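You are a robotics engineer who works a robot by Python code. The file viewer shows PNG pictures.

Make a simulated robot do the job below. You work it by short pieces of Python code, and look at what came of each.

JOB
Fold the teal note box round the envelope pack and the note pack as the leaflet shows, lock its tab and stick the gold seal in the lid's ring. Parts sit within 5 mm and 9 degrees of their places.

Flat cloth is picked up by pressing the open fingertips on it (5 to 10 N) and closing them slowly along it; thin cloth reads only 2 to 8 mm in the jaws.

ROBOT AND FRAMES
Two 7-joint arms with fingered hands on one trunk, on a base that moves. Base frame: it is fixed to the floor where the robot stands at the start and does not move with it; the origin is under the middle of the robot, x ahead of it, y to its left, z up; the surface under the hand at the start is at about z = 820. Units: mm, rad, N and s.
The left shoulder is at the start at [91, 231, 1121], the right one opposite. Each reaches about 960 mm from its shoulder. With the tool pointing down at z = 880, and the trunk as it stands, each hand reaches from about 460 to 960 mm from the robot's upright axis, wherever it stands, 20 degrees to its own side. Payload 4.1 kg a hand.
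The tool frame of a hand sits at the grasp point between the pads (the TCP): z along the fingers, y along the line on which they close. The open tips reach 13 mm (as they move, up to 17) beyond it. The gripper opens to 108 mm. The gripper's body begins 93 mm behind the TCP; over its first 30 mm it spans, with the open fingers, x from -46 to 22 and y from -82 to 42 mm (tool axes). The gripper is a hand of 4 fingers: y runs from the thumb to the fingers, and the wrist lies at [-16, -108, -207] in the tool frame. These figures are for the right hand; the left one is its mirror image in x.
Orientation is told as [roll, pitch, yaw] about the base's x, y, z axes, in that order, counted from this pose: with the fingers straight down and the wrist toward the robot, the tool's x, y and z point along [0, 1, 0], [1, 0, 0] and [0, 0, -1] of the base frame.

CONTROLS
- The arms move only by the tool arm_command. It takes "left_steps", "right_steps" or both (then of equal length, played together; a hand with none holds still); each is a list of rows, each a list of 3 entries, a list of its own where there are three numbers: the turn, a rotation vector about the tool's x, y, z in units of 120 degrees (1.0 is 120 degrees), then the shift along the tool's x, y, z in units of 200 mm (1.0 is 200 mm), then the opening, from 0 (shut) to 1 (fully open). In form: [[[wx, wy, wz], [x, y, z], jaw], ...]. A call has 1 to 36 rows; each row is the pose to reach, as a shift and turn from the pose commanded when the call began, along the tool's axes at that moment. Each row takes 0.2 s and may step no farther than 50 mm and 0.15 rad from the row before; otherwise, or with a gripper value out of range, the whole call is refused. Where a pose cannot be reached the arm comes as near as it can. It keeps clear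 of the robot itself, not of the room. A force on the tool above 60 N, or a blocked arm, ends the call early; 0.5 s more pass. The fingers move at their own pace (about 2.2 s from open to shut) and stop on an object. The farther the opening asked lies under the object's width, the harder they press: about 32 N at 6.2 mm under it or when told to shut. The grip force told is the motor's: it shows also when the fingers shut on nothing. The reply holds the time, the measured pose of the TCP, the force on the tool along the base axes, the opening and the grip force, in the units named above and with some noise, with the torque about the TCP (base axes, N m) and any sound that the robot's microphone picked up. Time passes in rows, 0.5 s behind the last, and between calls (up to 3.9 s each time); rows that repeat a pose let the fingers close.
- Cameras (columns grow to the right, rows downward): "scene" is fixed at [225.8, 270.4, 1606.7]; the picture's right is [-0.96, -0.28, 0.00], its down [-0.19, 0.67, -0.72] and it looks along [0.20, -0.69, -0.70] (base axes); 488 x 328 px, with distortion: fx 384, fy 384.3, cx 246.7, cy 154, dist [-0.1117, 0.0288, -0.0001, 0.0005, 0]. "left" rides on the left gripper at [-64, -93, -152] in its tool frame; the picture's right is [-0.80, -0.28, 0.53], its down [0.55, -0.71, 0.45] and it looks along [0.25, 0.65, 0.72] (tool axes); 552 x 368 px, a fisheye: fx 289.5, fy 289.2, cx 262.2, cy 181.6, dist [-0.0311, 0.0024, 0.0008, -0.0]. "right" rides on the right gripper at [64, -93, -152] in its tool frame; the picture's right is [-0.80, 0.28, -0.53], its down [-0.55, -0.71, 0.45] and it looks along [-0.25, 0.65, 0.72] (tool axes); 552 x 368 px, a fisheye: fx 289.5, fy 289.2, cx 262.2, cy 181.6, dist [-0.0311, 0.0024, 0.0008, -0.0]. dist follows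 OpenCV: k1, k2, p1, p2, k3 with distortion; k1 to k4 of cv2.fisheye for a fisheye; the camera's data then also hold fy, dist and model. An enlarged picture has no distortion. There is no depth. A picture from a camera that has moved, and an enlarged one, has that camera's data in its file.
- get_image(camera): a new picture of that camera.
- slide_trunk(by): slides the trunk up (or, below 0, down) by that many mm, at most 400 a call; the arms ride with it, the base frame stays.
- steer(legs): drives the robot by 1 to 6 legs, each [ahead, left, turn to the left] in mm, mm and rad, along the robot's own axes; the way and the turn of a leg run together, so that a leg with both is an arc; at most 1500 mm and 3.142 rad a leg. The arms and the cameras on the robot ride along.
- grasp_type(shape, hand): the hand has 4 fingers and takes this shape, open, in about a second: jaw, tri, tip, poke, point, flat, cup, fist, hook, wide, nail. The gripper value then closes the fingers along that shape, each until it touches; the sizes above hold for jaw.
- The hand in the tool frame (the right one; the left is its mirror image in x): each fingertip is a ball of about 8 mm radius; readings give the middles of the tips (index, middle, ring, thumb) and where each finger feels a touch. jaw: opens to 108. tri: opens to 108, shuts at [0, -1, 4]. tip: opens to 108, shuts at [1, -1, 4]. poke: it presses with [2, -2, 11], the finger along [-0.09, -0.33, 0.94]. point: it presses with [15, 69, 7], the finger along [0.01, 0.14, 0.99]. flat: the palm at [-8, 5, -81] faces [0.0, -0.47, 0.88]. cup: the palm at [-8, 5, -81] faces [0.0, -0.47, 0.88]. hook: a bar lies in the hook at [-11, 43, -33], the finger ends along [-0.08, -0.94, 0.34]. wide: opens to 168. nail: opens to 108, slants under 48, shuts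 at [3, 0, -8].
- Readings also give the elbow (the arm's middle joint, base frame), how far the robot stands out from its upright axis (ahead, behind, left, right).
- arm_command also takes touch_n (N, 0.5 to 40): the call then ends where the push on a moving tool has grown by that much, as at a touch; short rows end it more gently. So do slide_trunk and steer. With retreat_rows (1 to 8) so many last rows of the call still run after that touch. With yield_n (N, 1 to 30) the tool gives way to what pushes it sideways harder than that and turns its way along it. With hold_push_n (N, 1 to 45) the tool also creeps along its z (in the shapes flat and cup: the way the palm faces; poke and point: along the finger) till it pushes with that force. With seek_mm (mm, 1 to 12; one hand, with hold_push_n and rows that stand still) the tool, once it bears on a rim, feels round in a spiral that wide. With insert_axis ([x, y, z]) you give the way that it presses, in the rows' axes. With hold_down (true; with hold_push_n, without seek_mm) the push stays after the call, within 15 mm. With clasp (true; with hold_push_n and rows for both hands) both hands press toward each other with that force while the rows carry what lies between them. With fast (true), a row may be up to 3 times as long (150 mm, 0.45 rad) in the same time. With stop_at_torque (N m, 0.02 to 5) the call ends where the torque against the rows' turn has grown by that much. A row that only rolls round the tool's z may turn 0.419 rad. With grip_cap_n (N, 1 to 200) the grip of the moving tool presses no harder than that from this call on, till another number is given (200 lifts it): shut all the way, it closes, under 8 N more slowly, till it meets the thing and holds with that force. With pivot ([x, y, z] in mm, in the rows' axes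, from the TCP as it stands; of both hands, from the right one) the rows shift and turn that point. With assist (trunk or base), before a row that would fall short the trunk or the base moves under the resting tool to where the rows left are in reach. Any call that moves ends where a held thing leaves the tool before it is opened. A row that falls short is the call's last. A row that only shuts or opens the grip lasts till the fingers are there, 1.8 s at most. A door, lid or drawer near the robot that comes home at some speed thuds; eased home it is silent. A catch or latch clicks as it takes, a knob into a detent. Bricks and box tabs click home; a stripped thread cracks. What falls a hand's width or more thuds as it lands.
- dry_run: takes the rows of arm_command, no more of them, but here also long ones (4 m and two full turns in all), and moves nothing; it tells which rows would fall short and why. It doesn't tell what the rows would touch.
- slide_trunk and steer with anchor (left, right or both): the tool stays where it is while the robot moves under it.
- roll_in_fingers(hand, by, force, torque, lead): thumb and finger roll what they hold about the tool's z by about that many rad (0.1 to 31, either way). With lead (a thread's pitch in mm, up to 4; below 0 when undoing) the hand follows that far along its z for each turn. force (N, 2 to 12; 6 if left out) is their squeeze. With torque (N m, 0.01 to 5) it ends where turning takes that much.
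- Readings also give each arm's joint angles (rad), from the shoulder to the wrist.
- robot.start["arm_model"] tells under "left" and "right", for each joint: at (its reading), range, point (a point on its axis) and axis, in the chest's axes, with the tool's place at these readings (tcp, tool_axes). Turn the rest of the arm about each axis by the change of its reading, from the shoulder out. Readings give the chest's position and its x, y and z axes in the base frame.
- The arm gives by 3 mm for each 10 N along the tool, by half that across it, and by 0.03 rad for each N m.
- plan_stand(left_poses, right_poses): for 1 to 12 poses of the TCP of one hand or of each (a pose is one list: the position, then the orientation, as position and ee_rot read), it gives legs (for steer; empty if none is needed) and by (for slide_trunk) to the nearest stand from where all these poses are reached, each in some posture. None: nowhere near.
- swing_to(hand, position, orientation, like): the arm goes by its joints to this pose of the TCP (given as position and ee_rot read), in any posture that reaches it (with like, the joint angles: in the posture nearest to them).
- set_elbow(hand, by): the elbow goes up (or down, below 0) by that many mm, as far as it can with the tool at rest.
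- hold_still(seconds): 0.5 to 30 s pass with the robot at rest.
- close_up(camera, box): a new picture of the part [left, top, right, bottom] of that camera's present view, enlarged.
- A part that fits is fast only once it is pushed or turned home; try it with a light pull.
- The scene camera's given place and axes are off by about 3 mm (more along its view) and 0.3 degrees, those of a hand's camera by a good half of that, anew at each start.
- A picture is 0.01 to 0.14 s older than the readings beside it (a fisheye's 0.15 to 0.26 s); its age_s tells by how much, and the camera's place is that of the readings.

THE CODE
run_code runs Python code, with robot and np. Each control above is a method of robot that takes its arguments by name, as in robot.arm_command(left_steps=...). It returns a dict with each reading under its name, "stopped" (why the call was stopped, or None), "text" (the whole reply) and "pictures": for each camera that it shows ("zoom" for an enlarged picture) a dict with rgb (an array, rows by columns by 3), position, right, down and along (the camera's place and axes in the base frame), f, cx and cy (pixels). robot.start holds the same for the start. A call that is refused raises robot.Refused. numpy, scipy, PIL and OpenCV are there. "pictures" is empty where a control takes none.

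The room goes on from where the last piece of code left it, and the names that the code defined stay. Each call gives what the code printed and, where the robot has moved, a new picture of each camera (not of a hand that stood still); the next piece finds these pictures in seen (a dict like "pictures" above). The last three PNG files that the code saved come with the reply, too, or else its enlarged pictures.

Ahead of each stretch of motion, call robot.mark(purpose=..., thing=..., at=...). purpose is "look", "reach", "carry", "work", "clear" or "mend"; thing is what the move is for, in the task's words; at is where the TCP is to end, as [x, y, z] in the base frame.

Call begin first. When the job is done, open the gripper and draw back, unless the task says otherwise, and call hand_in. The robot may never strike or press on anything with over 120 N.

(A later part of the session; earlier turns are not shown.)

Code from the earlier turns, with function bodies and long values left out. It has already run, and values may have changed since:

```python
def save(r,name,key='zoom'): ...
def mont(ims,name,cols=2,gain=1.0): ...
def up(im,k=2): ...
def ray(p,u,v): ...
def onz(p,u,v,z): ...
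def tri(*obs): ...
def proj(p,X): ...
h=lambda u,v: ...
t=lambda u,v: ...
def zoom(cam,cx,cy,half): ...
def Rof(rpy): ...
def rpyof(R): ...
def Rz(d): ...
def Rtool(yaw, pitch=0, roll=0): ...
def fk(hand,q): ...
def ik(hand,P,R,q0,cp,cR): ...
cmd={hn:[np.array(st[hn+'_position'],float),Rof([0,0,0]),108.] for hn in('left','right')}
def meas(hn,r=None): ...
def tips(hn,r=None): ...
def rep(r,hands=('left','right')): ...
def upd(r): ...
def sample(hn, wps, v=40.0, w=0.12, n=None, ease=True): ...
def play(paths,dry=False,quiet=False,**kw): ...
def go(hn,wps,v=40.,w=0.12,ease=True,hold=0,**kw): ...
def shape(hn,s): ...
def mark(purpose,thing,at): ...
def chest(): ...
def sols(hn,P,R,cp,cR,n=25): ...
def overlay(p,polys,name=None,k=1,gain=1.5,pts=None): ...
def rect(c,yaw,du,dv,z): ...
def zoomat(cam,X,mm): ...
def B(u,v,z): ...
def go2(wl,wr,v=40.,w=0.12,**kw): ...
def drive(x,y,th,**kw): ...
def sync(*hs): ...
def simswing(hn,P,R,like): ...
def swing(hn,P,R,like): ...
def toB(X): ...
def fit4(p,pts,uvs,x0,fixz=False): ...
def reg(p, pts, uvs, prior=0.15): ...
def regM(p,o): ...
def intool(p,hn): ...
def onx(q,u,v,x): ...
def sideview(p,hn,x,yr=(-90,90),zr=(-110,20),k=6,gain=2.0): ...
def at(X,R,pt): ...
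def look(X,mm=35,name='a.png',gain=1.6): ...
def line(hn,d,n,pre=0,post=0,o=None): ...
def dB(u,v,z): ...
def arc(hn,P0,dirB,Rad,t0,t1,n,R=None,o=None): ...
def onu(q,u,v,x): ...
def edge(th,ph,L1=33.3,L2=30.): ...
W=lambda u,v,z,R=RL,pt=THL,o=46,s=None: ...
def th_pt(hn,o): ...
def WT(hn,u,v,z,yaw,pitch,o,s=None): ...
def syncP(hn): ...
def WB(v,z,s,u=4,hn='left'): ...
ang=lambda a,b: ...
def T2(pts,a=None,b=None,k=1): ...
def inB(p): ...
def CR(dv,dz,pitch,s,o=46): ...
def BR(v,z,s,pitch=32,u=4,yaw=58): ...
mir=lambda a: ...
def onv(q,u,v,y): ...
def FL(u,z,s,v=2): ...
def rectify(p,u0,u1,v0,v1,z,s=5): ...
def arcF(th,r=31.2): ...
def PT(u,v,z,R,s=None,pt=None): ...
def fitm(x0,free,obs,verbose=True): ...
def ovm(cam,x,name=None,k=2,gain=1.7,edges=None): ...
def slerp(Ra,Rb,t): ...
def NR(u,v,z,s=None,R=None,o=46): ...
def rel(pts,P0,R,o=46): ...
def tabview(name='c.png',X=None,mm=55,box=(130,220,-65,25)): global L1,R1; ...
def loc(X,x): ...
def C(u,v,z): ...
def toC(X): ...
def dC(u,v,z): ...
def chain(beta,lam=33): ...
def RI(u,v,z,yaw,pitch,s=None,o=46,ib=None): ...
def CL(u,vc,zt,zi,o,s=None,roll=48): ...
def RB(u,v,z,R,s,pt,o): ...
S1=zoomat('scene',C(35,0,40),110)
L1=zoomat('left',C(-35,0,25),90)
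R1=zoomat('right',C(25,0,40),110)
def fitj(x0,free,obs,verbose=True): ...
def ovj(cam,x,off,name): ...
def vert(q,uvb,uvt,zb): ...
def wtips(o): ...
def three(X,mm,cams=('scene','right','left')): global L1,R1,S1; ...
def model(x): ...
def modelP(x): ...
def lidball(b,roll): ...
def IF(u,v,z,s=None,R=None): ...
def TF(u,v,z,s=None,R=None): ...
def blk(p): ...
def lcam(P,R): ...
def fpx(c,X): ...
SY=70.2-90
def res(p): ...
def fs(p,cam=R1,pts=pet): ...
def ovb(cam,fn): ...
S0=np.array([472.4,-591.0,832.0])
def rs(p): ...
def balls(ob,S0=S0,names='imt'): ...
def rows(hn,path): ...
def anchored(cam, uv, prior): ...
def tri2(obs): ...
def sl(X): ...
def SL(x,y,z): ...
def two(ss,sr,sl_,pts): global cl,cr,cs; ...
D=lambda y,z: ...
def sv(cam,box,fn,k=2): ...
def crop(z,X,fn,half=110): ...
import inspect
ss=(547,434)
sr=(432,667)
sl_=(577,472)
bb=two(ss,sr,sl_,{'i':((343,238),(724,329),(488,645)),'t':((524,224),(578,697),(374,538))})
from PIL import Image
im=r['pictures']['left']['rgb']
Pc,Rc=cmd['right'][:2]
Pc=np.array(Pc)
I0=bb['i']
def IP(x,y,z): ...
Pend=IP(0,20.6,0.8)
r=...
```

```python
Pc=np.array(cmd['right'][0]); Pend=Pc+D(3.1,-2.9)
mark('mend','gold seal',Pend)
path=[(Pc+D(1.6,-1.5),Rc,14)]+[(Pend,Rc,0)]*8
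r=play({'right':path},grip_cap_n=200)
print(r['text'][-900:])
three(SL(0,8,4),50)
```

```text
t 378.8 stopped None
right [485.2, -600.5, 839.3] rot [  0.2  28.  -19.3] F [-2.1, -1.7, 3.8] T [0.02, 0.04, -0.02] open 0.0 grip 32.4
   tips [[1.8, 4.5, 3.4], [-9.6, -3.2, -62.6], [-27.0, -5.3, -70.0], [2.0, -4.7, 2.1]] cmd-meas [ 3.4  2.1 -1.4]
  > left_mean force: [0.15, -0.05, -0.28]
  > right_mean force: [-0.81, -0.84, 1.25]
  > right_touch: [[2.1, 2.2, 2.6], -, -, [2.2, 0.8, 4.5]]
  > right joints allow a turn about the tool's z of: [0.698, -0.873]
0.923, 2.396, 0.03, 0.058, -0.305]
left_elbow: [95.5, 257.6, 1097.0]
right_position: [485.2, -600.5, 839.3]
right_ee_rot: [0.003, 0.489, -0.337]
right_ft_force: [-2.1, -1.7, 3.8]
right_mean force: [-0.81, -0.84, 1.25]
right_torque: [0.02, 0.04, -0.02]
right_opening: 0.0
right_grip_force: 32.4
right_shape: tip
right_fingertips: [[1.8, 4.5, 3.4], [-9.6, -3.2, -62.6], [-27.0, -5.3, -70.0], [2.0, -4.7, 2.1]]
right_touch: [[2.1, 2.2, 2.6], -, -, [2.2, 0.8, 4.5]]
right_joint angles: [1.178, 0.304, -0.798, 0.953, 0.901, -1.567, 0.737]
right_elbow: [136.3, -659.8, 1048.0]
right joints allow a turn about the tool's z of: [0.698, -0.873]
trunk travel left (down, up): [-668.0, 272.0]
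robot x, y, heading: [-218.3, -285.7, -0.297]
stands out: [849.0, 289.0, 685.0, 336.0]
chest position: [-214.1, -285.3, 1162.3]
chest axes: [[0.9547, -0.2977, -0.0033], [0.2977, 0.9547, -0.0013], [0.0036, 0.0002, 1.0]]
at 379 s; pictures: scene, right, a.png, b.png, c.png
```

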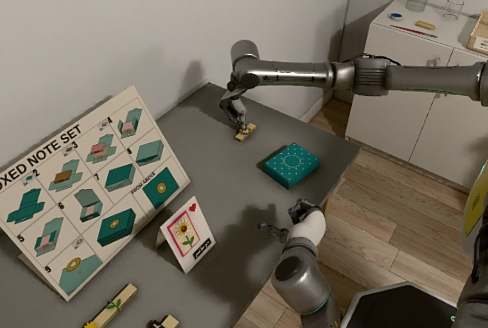

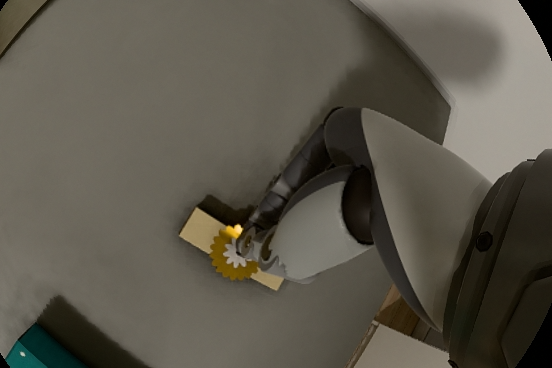

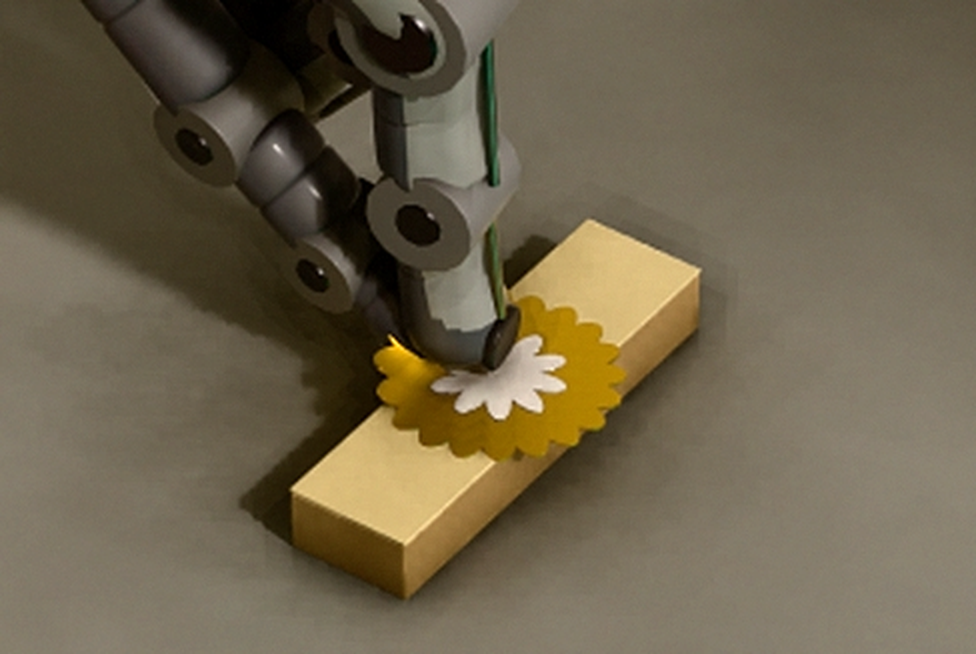

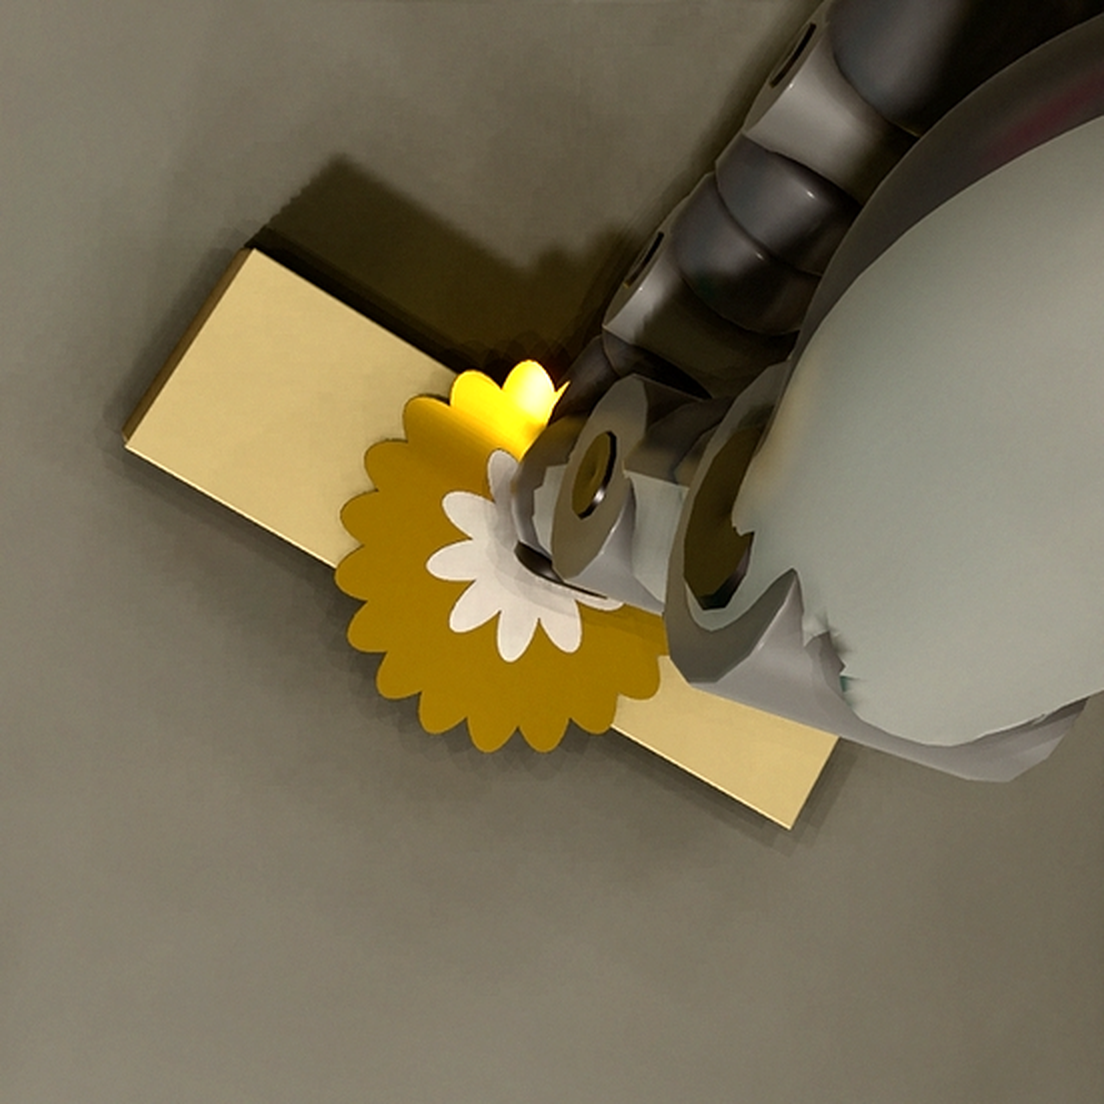

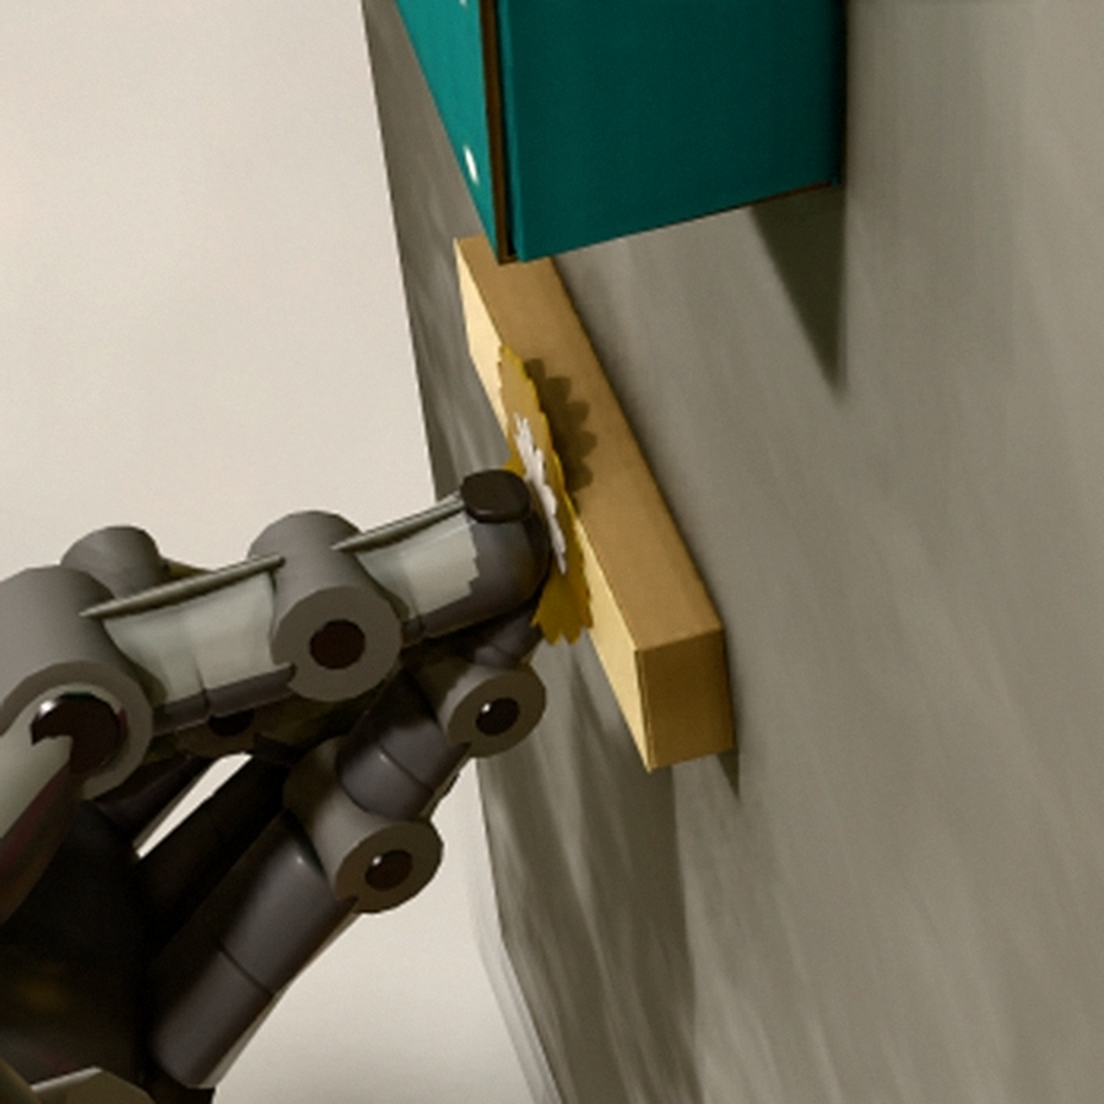

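```python
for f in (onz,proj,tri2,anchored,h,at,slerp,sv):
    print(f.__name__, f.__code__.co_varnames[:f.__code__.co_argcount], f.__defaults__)
print(R1.keys(), R1['rgb'].shape, R1['f'],R1['cx'],R1['cy'])
def ray2(p,u,v):
    u=(u-0.5)/2; v=(v-0.5)/2
    d=np.array(p['right'])*(u-p['cx'])/p['f']+np.array(p['down'])*(v-p['cy'])/p['f']+np.array(p['along'])
    return np.array(p['position']),d/np.linalg.norm(d)
pts=[(527,361),(462,371),(412,397),(368,448),(341,510),(335,577),(350,643),(383,694),(430,733),(487,752),(548,750),(606,728),(655,693)]
o=sl(R1['position']); print('cam',o)
out=[]
for u,v in pts:
    P,d=ray2(R1,u,v); dl=sl(P+d)-sl(P)
    t=(1.9-o[2])/dl[2]; out.append(o+t*dl)
out=np.array(out)
fl=out[4:]
A=np.c_[2*fl[:,0],2*fl[:,1],np.ones(len(fl))]; s=np.linalg.lstsq(A,(fl[:,:2]**2).sum(1),rcond=None)[0]
c=s[:2]; rad=np.sqrt(s[2]+c@c); print(c,rad)
for q in out: print(np.round(q[:2]-c,1), round(np.linalg.norm(q[:2]-c),1), round(np.degrees(np.arctan2(*(q[:2]-c)[::-1])),1))
```

```text
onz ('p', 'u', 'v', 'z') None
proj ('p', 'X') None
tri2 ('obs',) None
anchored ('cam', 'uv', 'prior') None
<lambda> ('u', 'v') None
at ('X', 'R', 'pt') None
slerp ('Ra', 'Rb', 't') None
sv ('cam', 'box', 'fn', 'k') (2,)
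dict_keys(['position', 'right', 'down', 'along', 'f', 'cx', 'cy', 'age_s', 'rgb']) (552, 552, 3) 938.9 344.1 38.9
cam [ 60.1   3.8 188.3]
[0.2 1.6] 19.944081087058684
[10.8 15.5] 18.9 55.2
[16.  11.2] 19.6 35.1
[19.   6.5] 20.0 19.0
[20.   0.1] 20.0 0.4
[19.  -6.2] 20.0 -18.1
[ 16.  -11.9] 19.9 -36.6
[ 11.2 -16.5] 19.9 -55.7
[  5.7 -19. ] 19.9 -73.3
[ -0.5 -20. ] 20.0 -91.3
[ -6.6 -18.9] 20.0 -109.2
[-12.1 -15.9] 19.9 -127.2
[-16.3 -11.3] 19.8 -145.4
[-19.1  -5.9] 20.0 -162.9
at 379 s; pictures: none, as the robot has not moved
```

```python
Pc,Rc=np.array(cmd['right'][0]),cmd['right'][1]
PP=np.array([2.0,0.5,3.2])  # pinch point in tool
Q0=Pc+Rc@PP
q0=np.array([14.5,4.5]); Hh=np.array([6.0,-0.3]); rho0=np.linalg.norm(q0-Hh); a0=np.arctan2(*(q0-Hh)[::-1])
path=[]
n=6
for k in range(1,n+1):
    t=k/n
    a=a0+(np.radians(85)-a0)*t; rho=rho0+3.0*t
    q=Hh+rho*np.array([np.cos(a),np.sin(a)])
    Rk=Rtool(SY,-28+18*t,0)
    Q=Q0+D(q[0]-q0[0],q[1]-q0[1])
    path.append((Q-Rk@PP,Rk,0))
print([np.round(sl(p[0]),1) for p in path])
mark('work','gold seal',path[-1][0])
r=play({'right':path})
three(SL(0,6,6),50)
```

```text
[array([-1.5, 17.1,  7.5]), array([-1.5, 16.1,  9.1]), array([-1.5, 14.8, 10.7]), array([-1.5, 13.3, 12. ]), array([-1.5, 11.4, 13.1]), array([-1.5,  9.3, 13.9])]
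t 380.5 stopped None
right [478.8, -596.9, 843.9] rot [  0.    9.9 -19.7] F [5.9, -2.9, -7.8] T [-0.03, -0.04, 0.01] open 0.0 grip 31.9
   tips [[2.0, 5.1, 4.2], [-9.6, -3.2, -62.6], [-27.3, -3.4, -71.1], [2.3, -3.5, 0.2]] cmd-meas [1.9 1.3 2. ]
  > right_touch: [[2.7, 3.3, 4.4], -, -, [1.6, 3.1, 1.7]]
  > right joints allow a turn about the tool's z of: [1.222, -1.571]
at 380 s; pictures: scene, right, a.png, b.png, c.png
```

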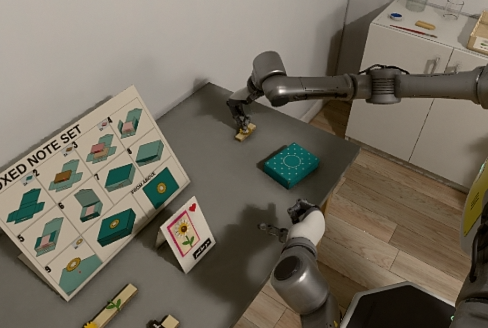

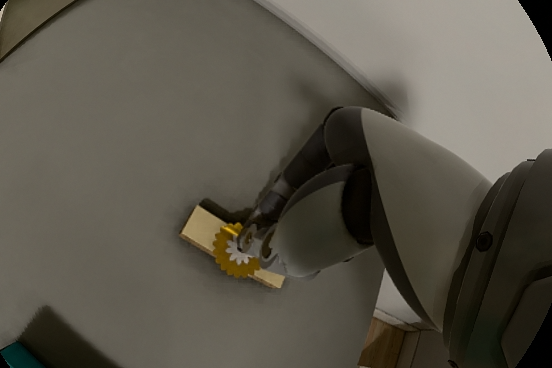

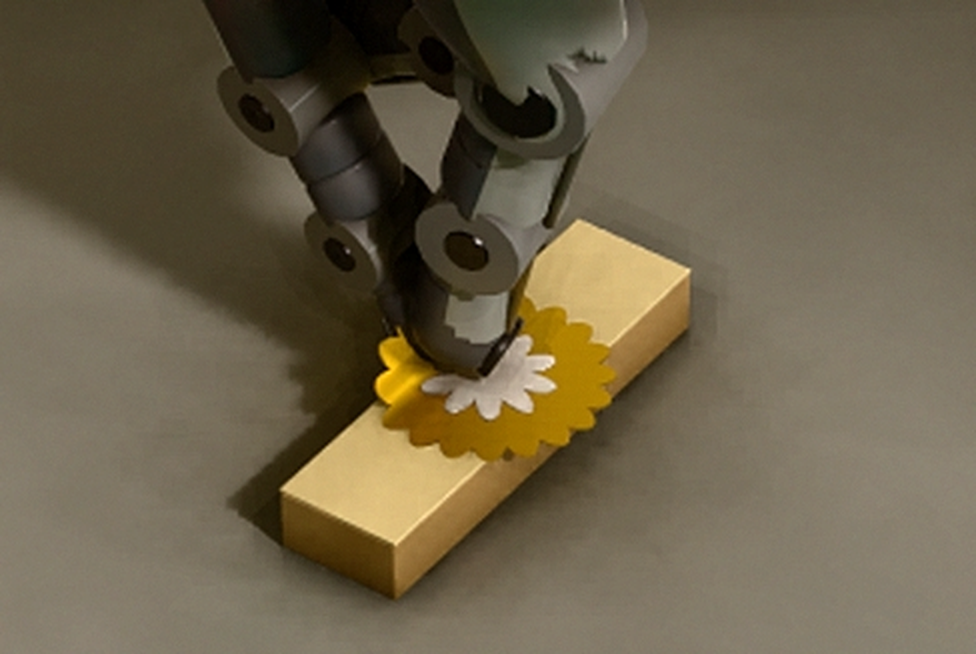

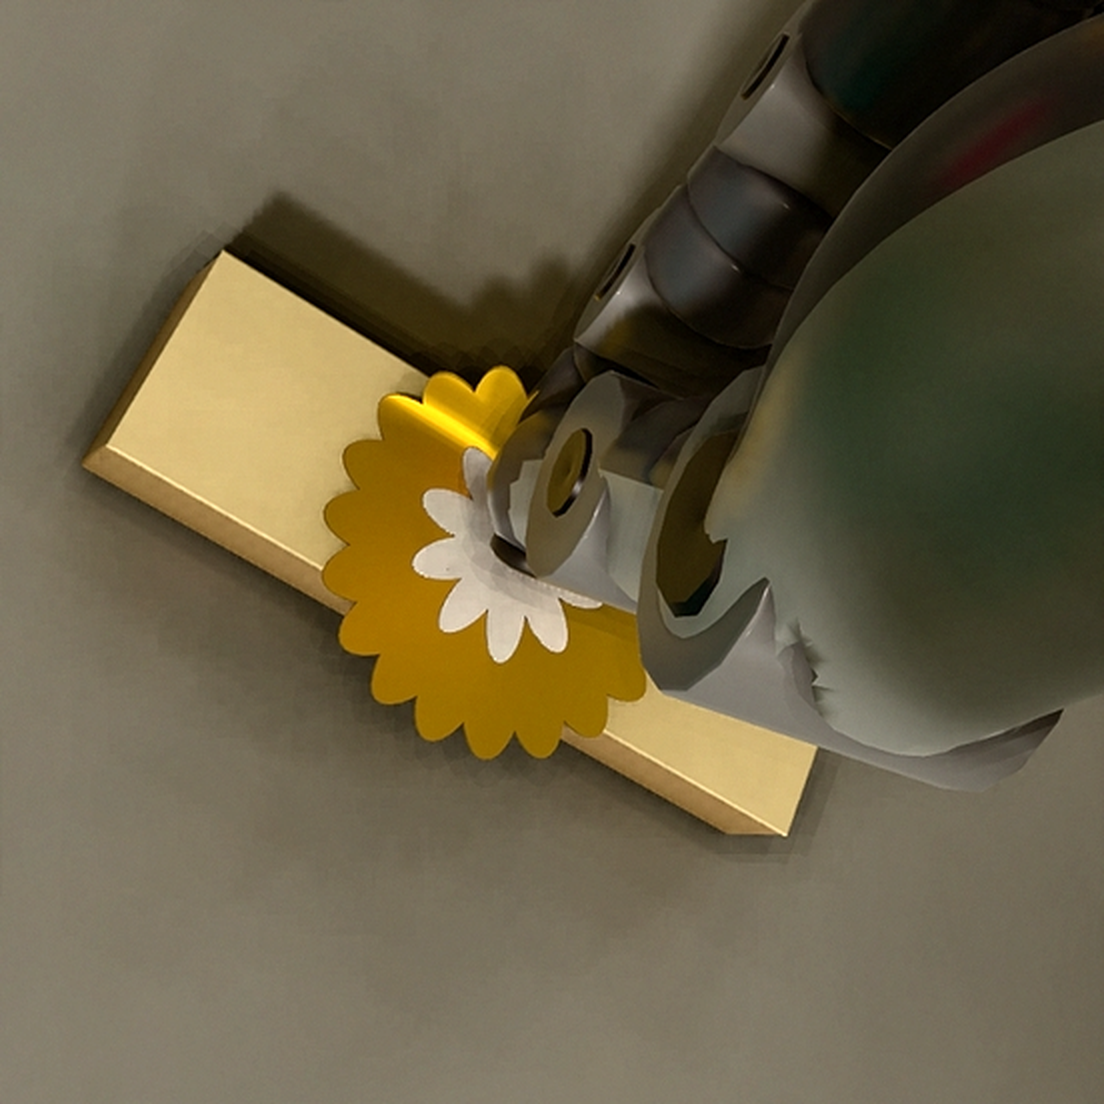

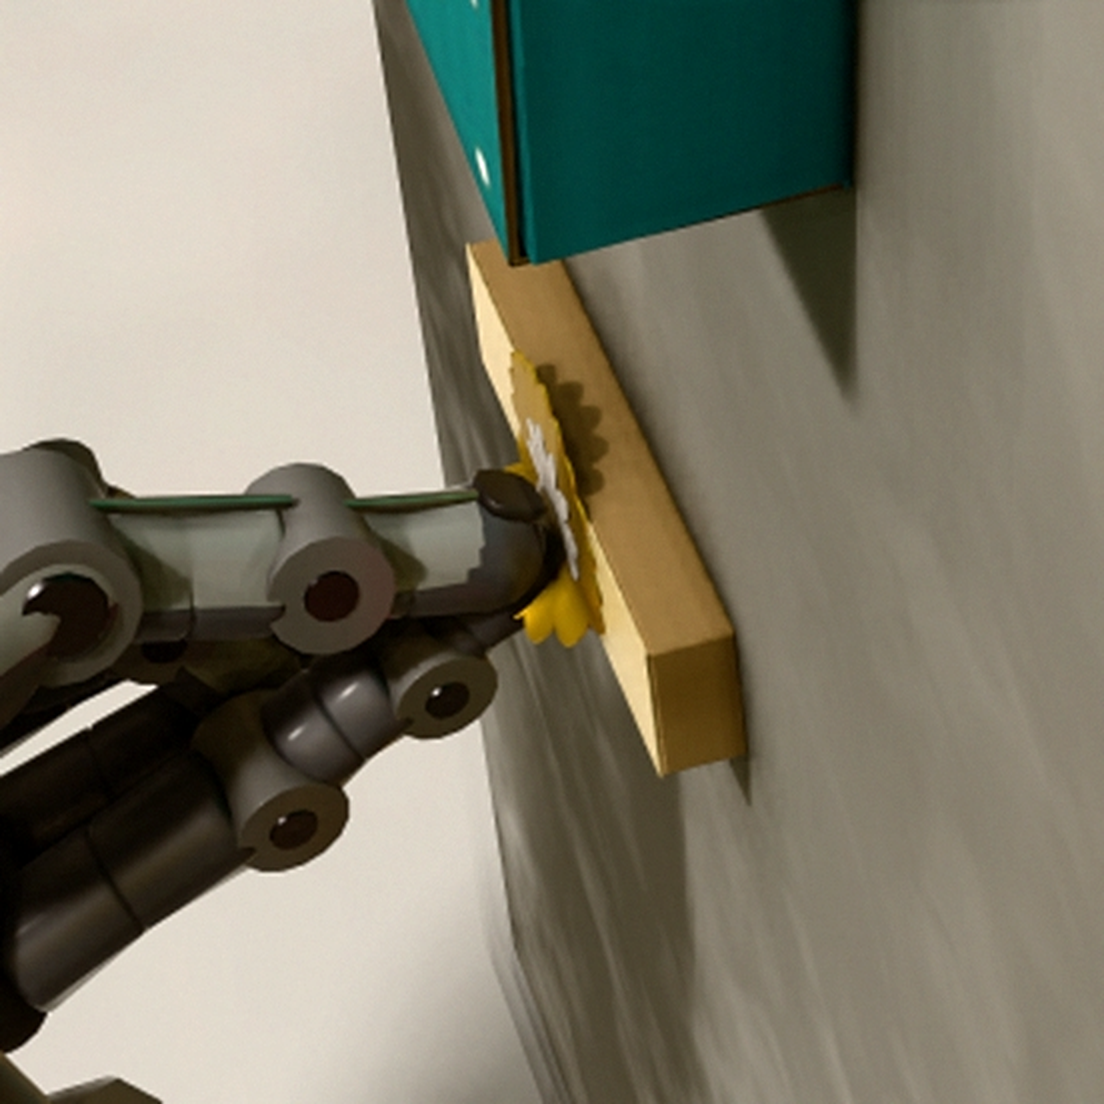

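```python
Pc,Rc=np.array(cmd['right'][0]),cmd['right'][1]
path=[(Pc+D(0.8*k,2.5*k),Rc,0) for k in range(1,5)]
mark('work','gold seal',path[-1][0])
r=play({'right':path})
print([l for l in r['text'].split('\n') if 'sound' in l.lower() or 'hear' in l.lower()])
three(SL(0,6,6),50)
```

```text
t 381.8 stopped None
right [479.6, -597.5, 848.3] rot [  0.   10.3 -19.5] F [-2.8, 0.6, -25.5] T [-0.03, 0.03, 0.0] open 0.0 grip 31.8
   tips [[2.0, 5.1, 5.3], [-9.6, -3.2, -62.6], [-27.3, -3.4, -71.1], [2.3, -3.5, 0.2]] cmd-meas [4.1 0.9 7.6]
  > right_touch: [[1.7, 3.0, 4.1], -, -, [2.3, 2.9, 2.1]]
  > right joints allow a turn about the tool's z of: [1.222, -1.571]
[]
at 382 s; pictures: scene, a.png, b.png, c.png
```

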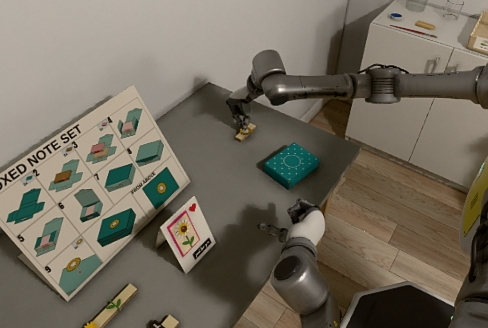

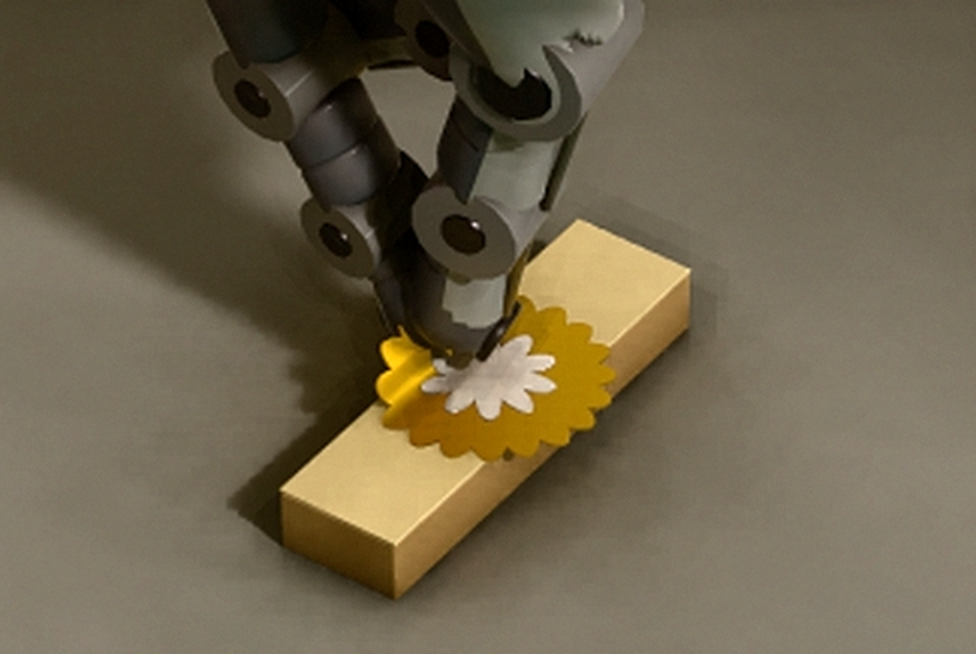

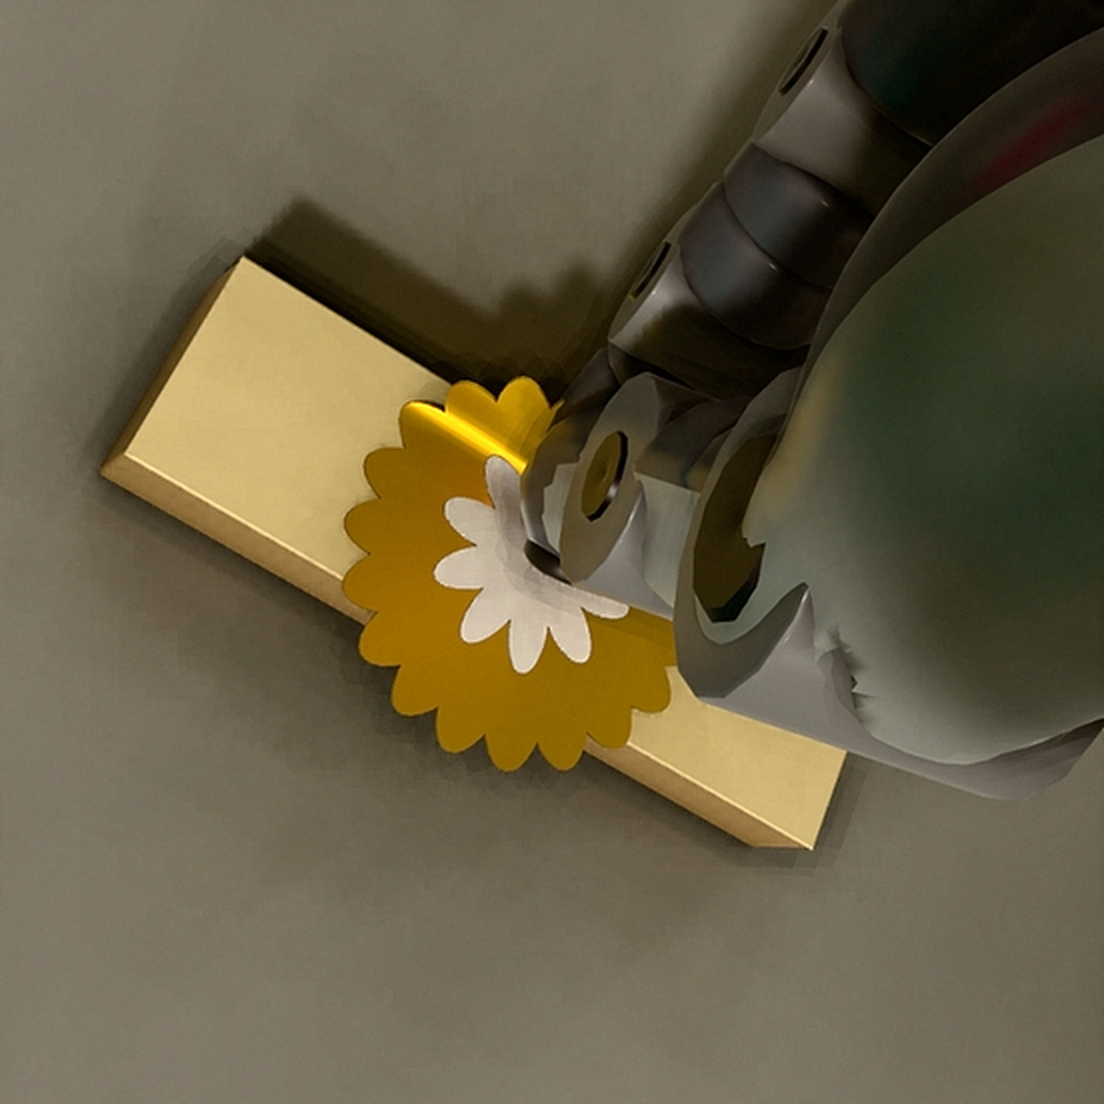

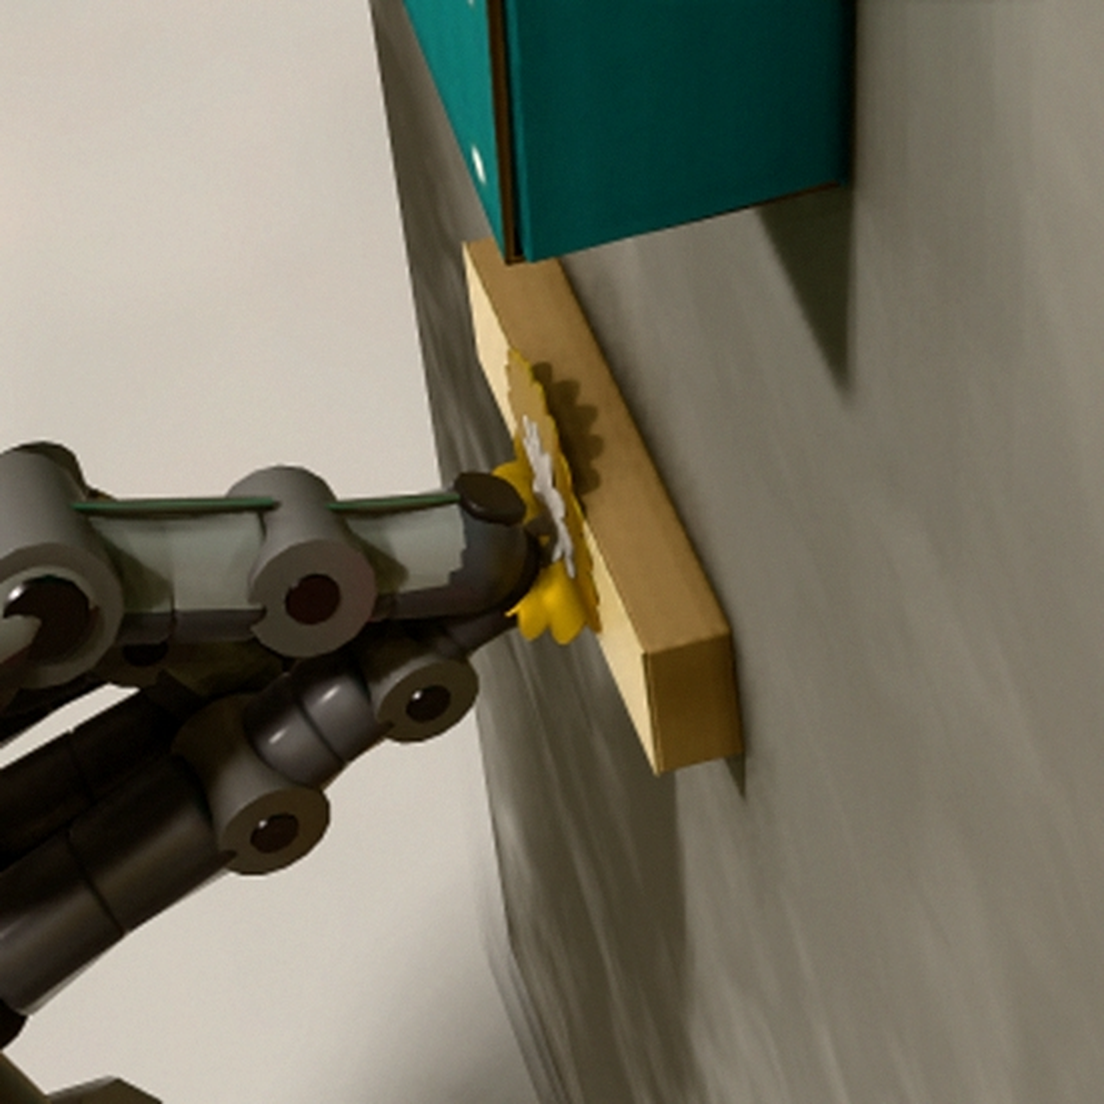

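```python
def scal(p,pix,angs,flat):
    # pix: 2x zoom pixels of scallop tips; calibrate camera offset with flat ones, then solve y,z on plane x=const
    from scipy.optimize import least_squares
    o=sl(p['position']); dirs=[]
    for u,v in pix:
        P,d=ray2(p,u,v); dirs.append(sl(P+d)-sl(P))
    dirs=np.array(dirs); X=np.array([[20*np.cos(np.radians(a)),20*np.sin(np.radians(a)),-0.5] for a in angs])
    def res(dd):
        return np.concatenate([np.cross(X[i]-(o+dd),dirs[i]) for i in flat]+[dd*0.02])
    s=least_squares(res,np.zeros(3)); oo=o+s.x
    print('offset',np.round(s.x,1),'rms',np.sqrt(np.mean(s.fun**2)).round(2))
    return oo,dirs,X
pr=[(560,403),(519,376),(457,381),(408,402),(366,458),(344,521),(343,588),(364,654),(400,709),(449,751),(507,772),(570,769),(625,745),(668,704)]
an=[72,54,36,18,0,-18,-36,-54,-72,-90,-108,-126,-144,-162]
oR,dR,XR=scal(R1,pr,an,range(5,14))
ps=[(401,326),(380,343),(375,384),(383,418),(411,443),(449,456),(491,460),(532,457),(567,443),(597,423),(612,400),(613,372),(606,346),(588,324)]
oS,dS,_=scal(S1,ps,an,range(5,14))
for i in range(6):
    A=np.zeros((3,3)); b=np.zeros(3)
    for o,d in ((oR,dR[i]),(oS,dS[i])):
        M=np.eye(3)-np.outer(d,d); A+=M; b+=M@o
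    X=np.linalg.solve(A,b)
    t=(XR[i,0]-oR[0])/dR[i,0]; t2=(XR[i,0]-oS[0])/dS[i,0]
    print(an[i],'flat',np.round(XR[i],1),'tri',np.round(X,1),'R',np.round(oR+t*dR[i],1),'S',np.round(oS+t2*dS[i],1))
three(SL(10,8,4),22)
```

```text
offset [ 0.5 -0.4 -3.2] rms 0.14
offset [-0.7 -4.8  2. ] rms 0.28
72 flat [ 6.2 19.  -0.5] tri [ 8.  11.   9.4] R [ 6.2 13.5  3.4] S [ 6.2 12.4  7.4]
54 flat [11.8 16.2 -0.5] tri [12.9 11.4  9.1] R [11.8 12.8  5.2] S [11.8 12.3  7.9]
36 flat [16.2 11.8 -0.5] tri [17.   9.3  4.6] R [16.2 10.4  1.5] S [16.2 10.1  3.7]
18 flat [19.   6.2 -0.5] tri [19.5  6.1  1.1] R [19.   6.8 -0.8] S [19.   6.5  0.6]
0 flat [20.   0.  -0.5] tri [20.3 -0.1 -0.3] R [20.  -0.  -1.3] S [20.   0.4 -0.7]
-18 flat [19.  -6.2 -0.5] tri [19.3 -6.5 -0.4] R [19.  -6.3 -1.2] S [19.  -6.2 -0.7]
at 382 s; pictures: a.png, b.png, c.png
```

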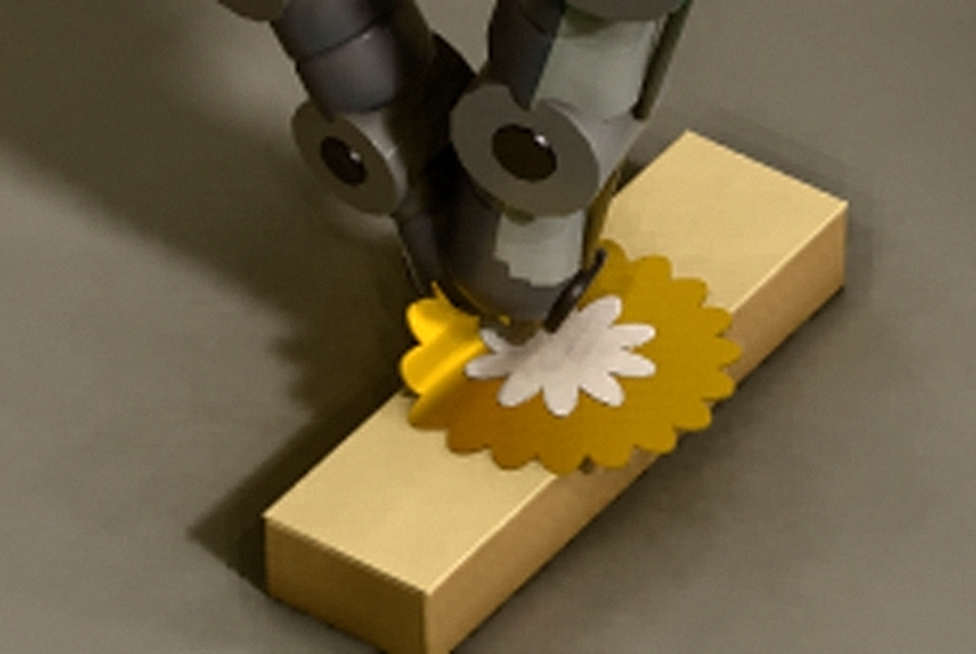

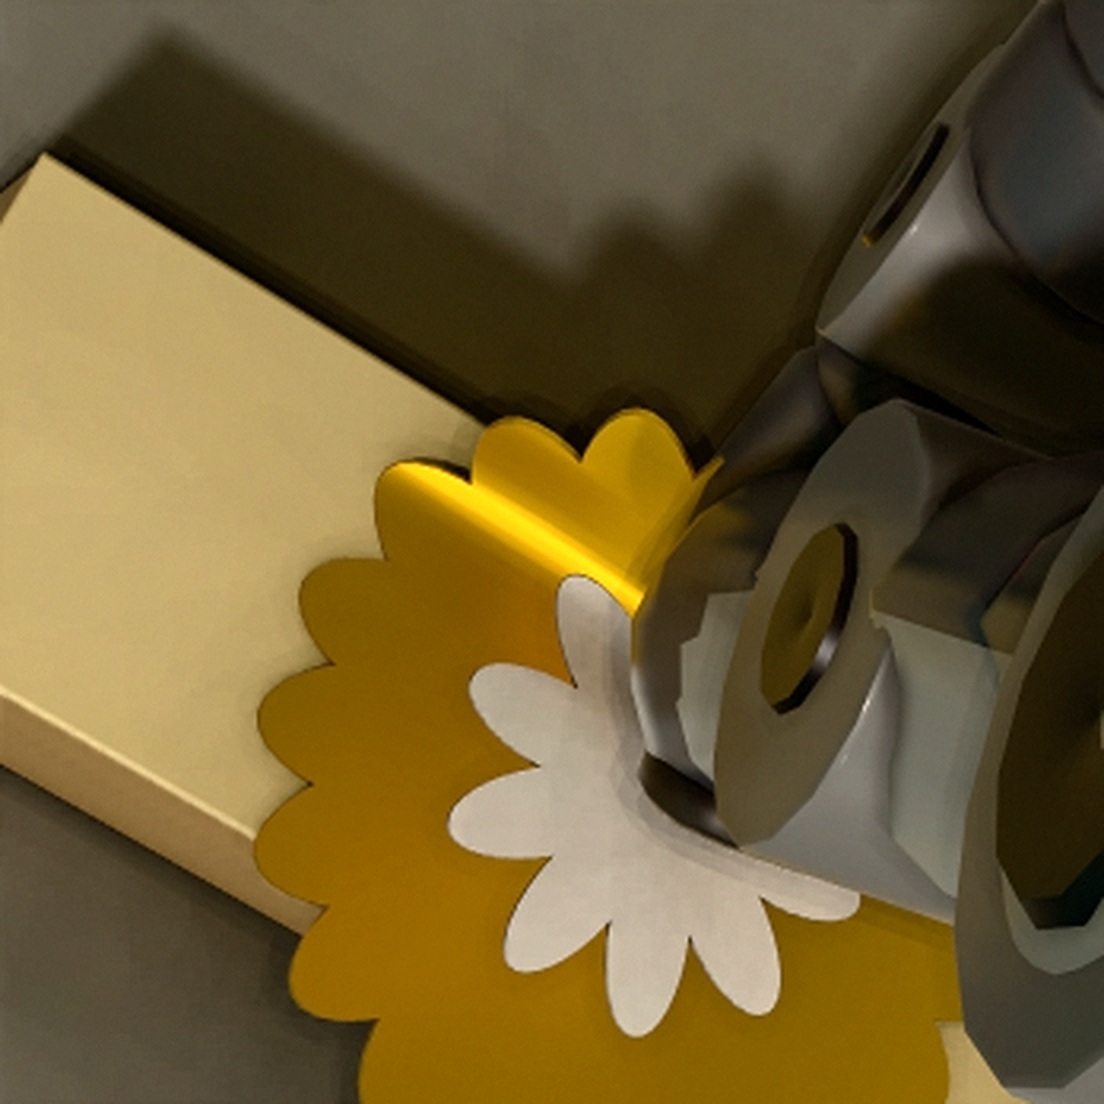

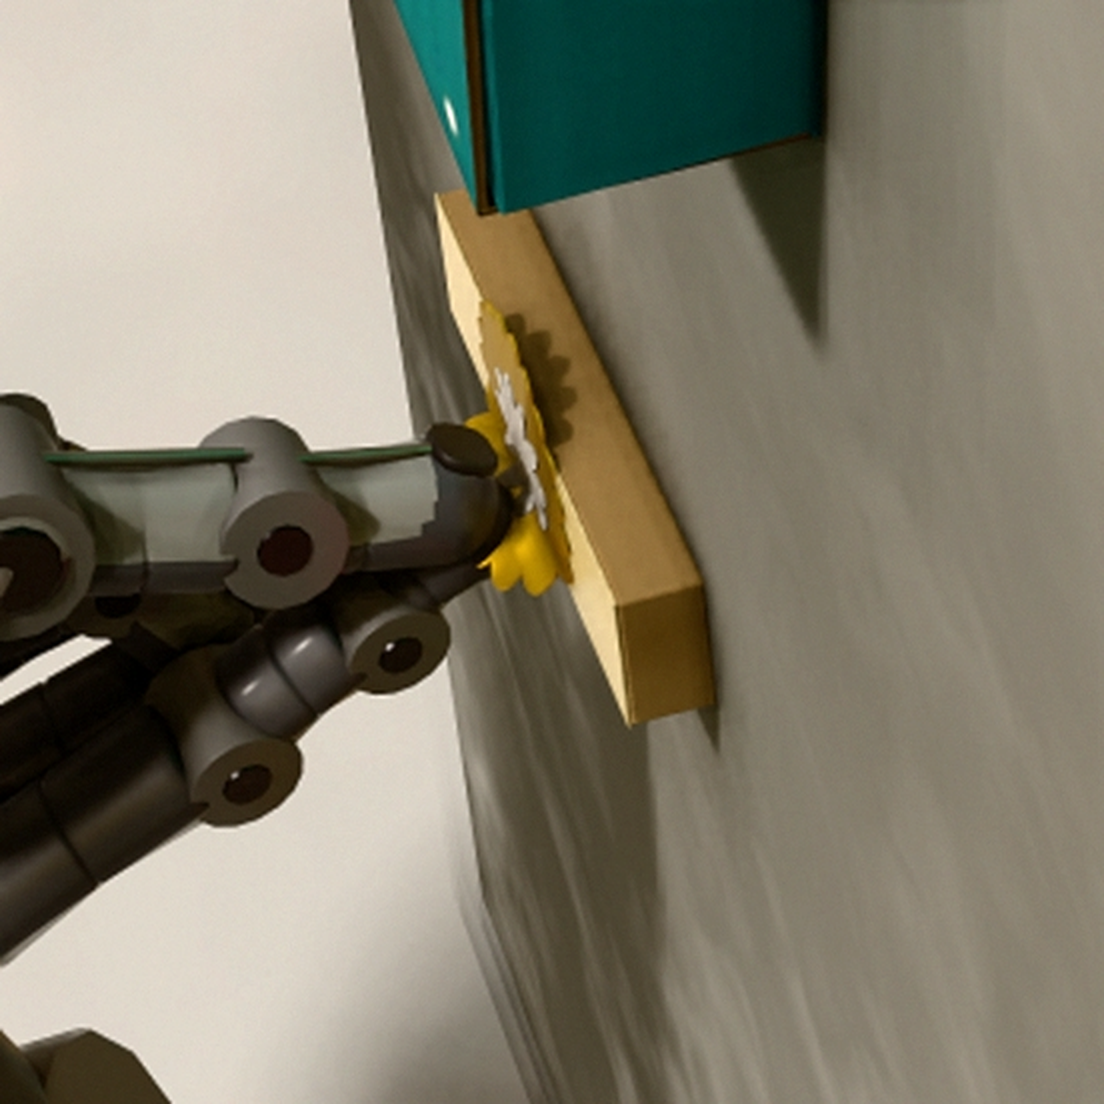

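```python
sv('scene',[60,255,200,328],'a.png')
sv('scene',[35,225,115,305],'b.png')
sv('scene',[0,100,190,300],'c.png')
```

```text
at 382 s; pictures: a.png, b.png, c.png
```

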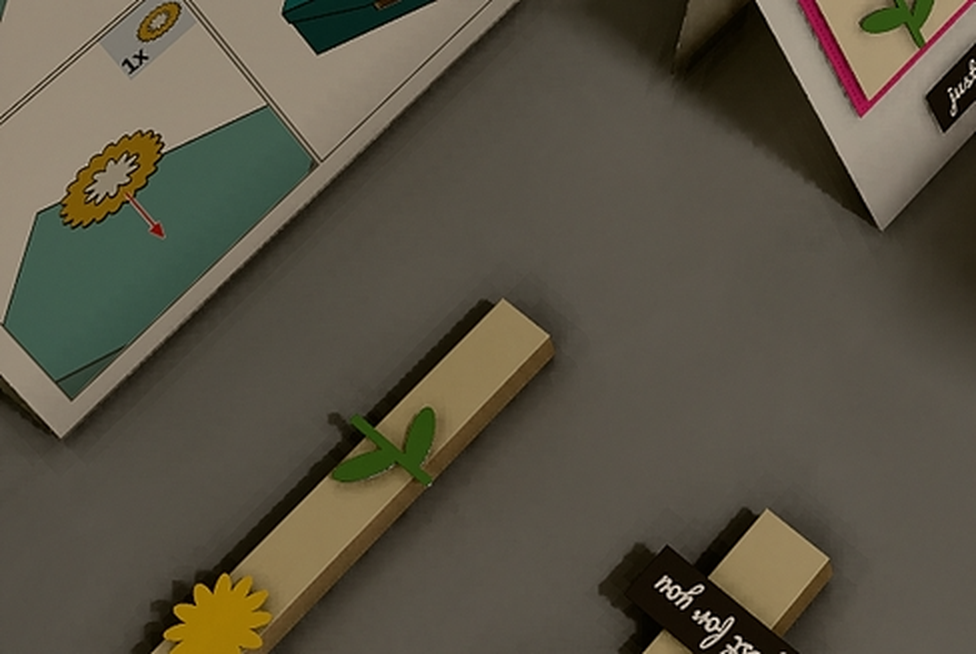

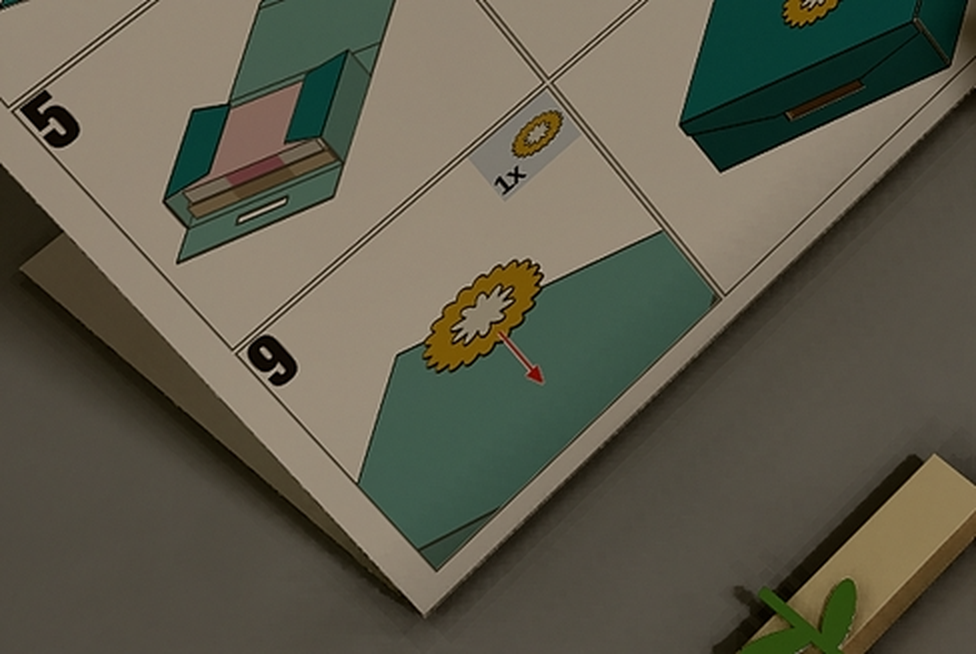

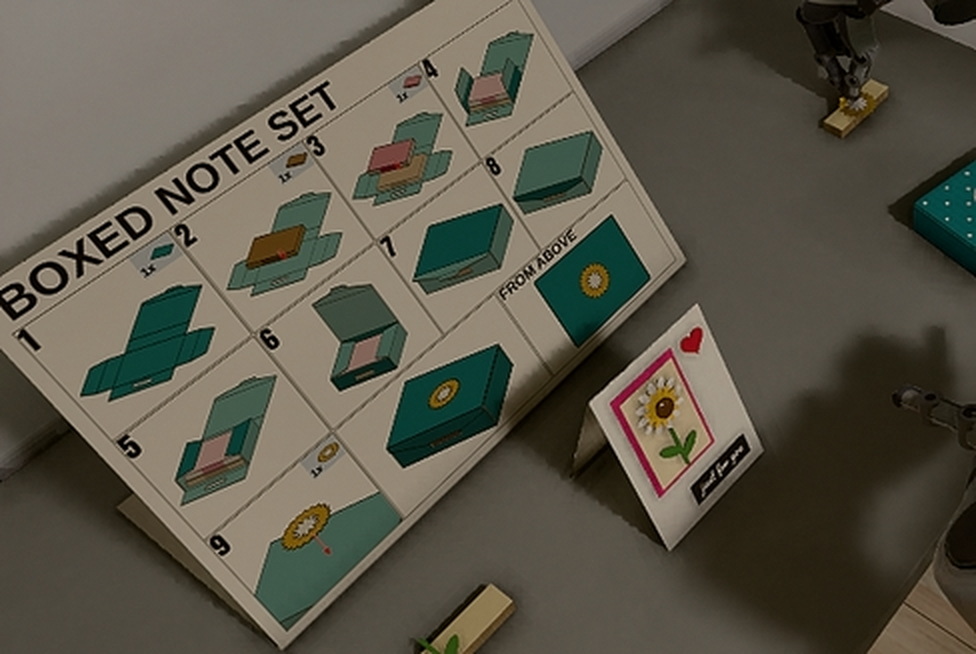

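```python
def pj(p,X):
    d=np.array(X)-np.array(p['position']); z=d@np.array(p['along'])
    return np.array([p['cx']+p['f']*(d@np.array(p['right']))/z, p['cy']+p['f']*(d@np.array(p['down']))/z])*2+0.5
print([np.round(pj(p,S0)) for p in (S1,R1,L1)])
bb=two((561,356),(620,805),(523,455),{'t':((512,248),(767,660),(460,516))})
print('cmd',sl(cmd['right'][0]),'meas',sl(meas['right'][0]) if isinstance(meas['right'],(list,tuple)) else meas['right'])
```

```text
[array([598., 347.]), array([634., 802.]), array([546., 440.])]
t SL [-0.1  7.  10.3] err 0.78 in tool [ 3.6 -0.9  6.2]
Traceback (most recent call last):
  File "code252", line 6, in <module>
    print('cmd',sl(cmd['right'][0]),'meas',sl(meas['right'][0]) if isinstance(meas['right'],(list,tuple)) else meas['right'])
                                                                              ~~~~^^^^^^^^^
TypeError: 'function' object is not subscriptable
at 382 s; pictures: none, as the robot has not moved
```

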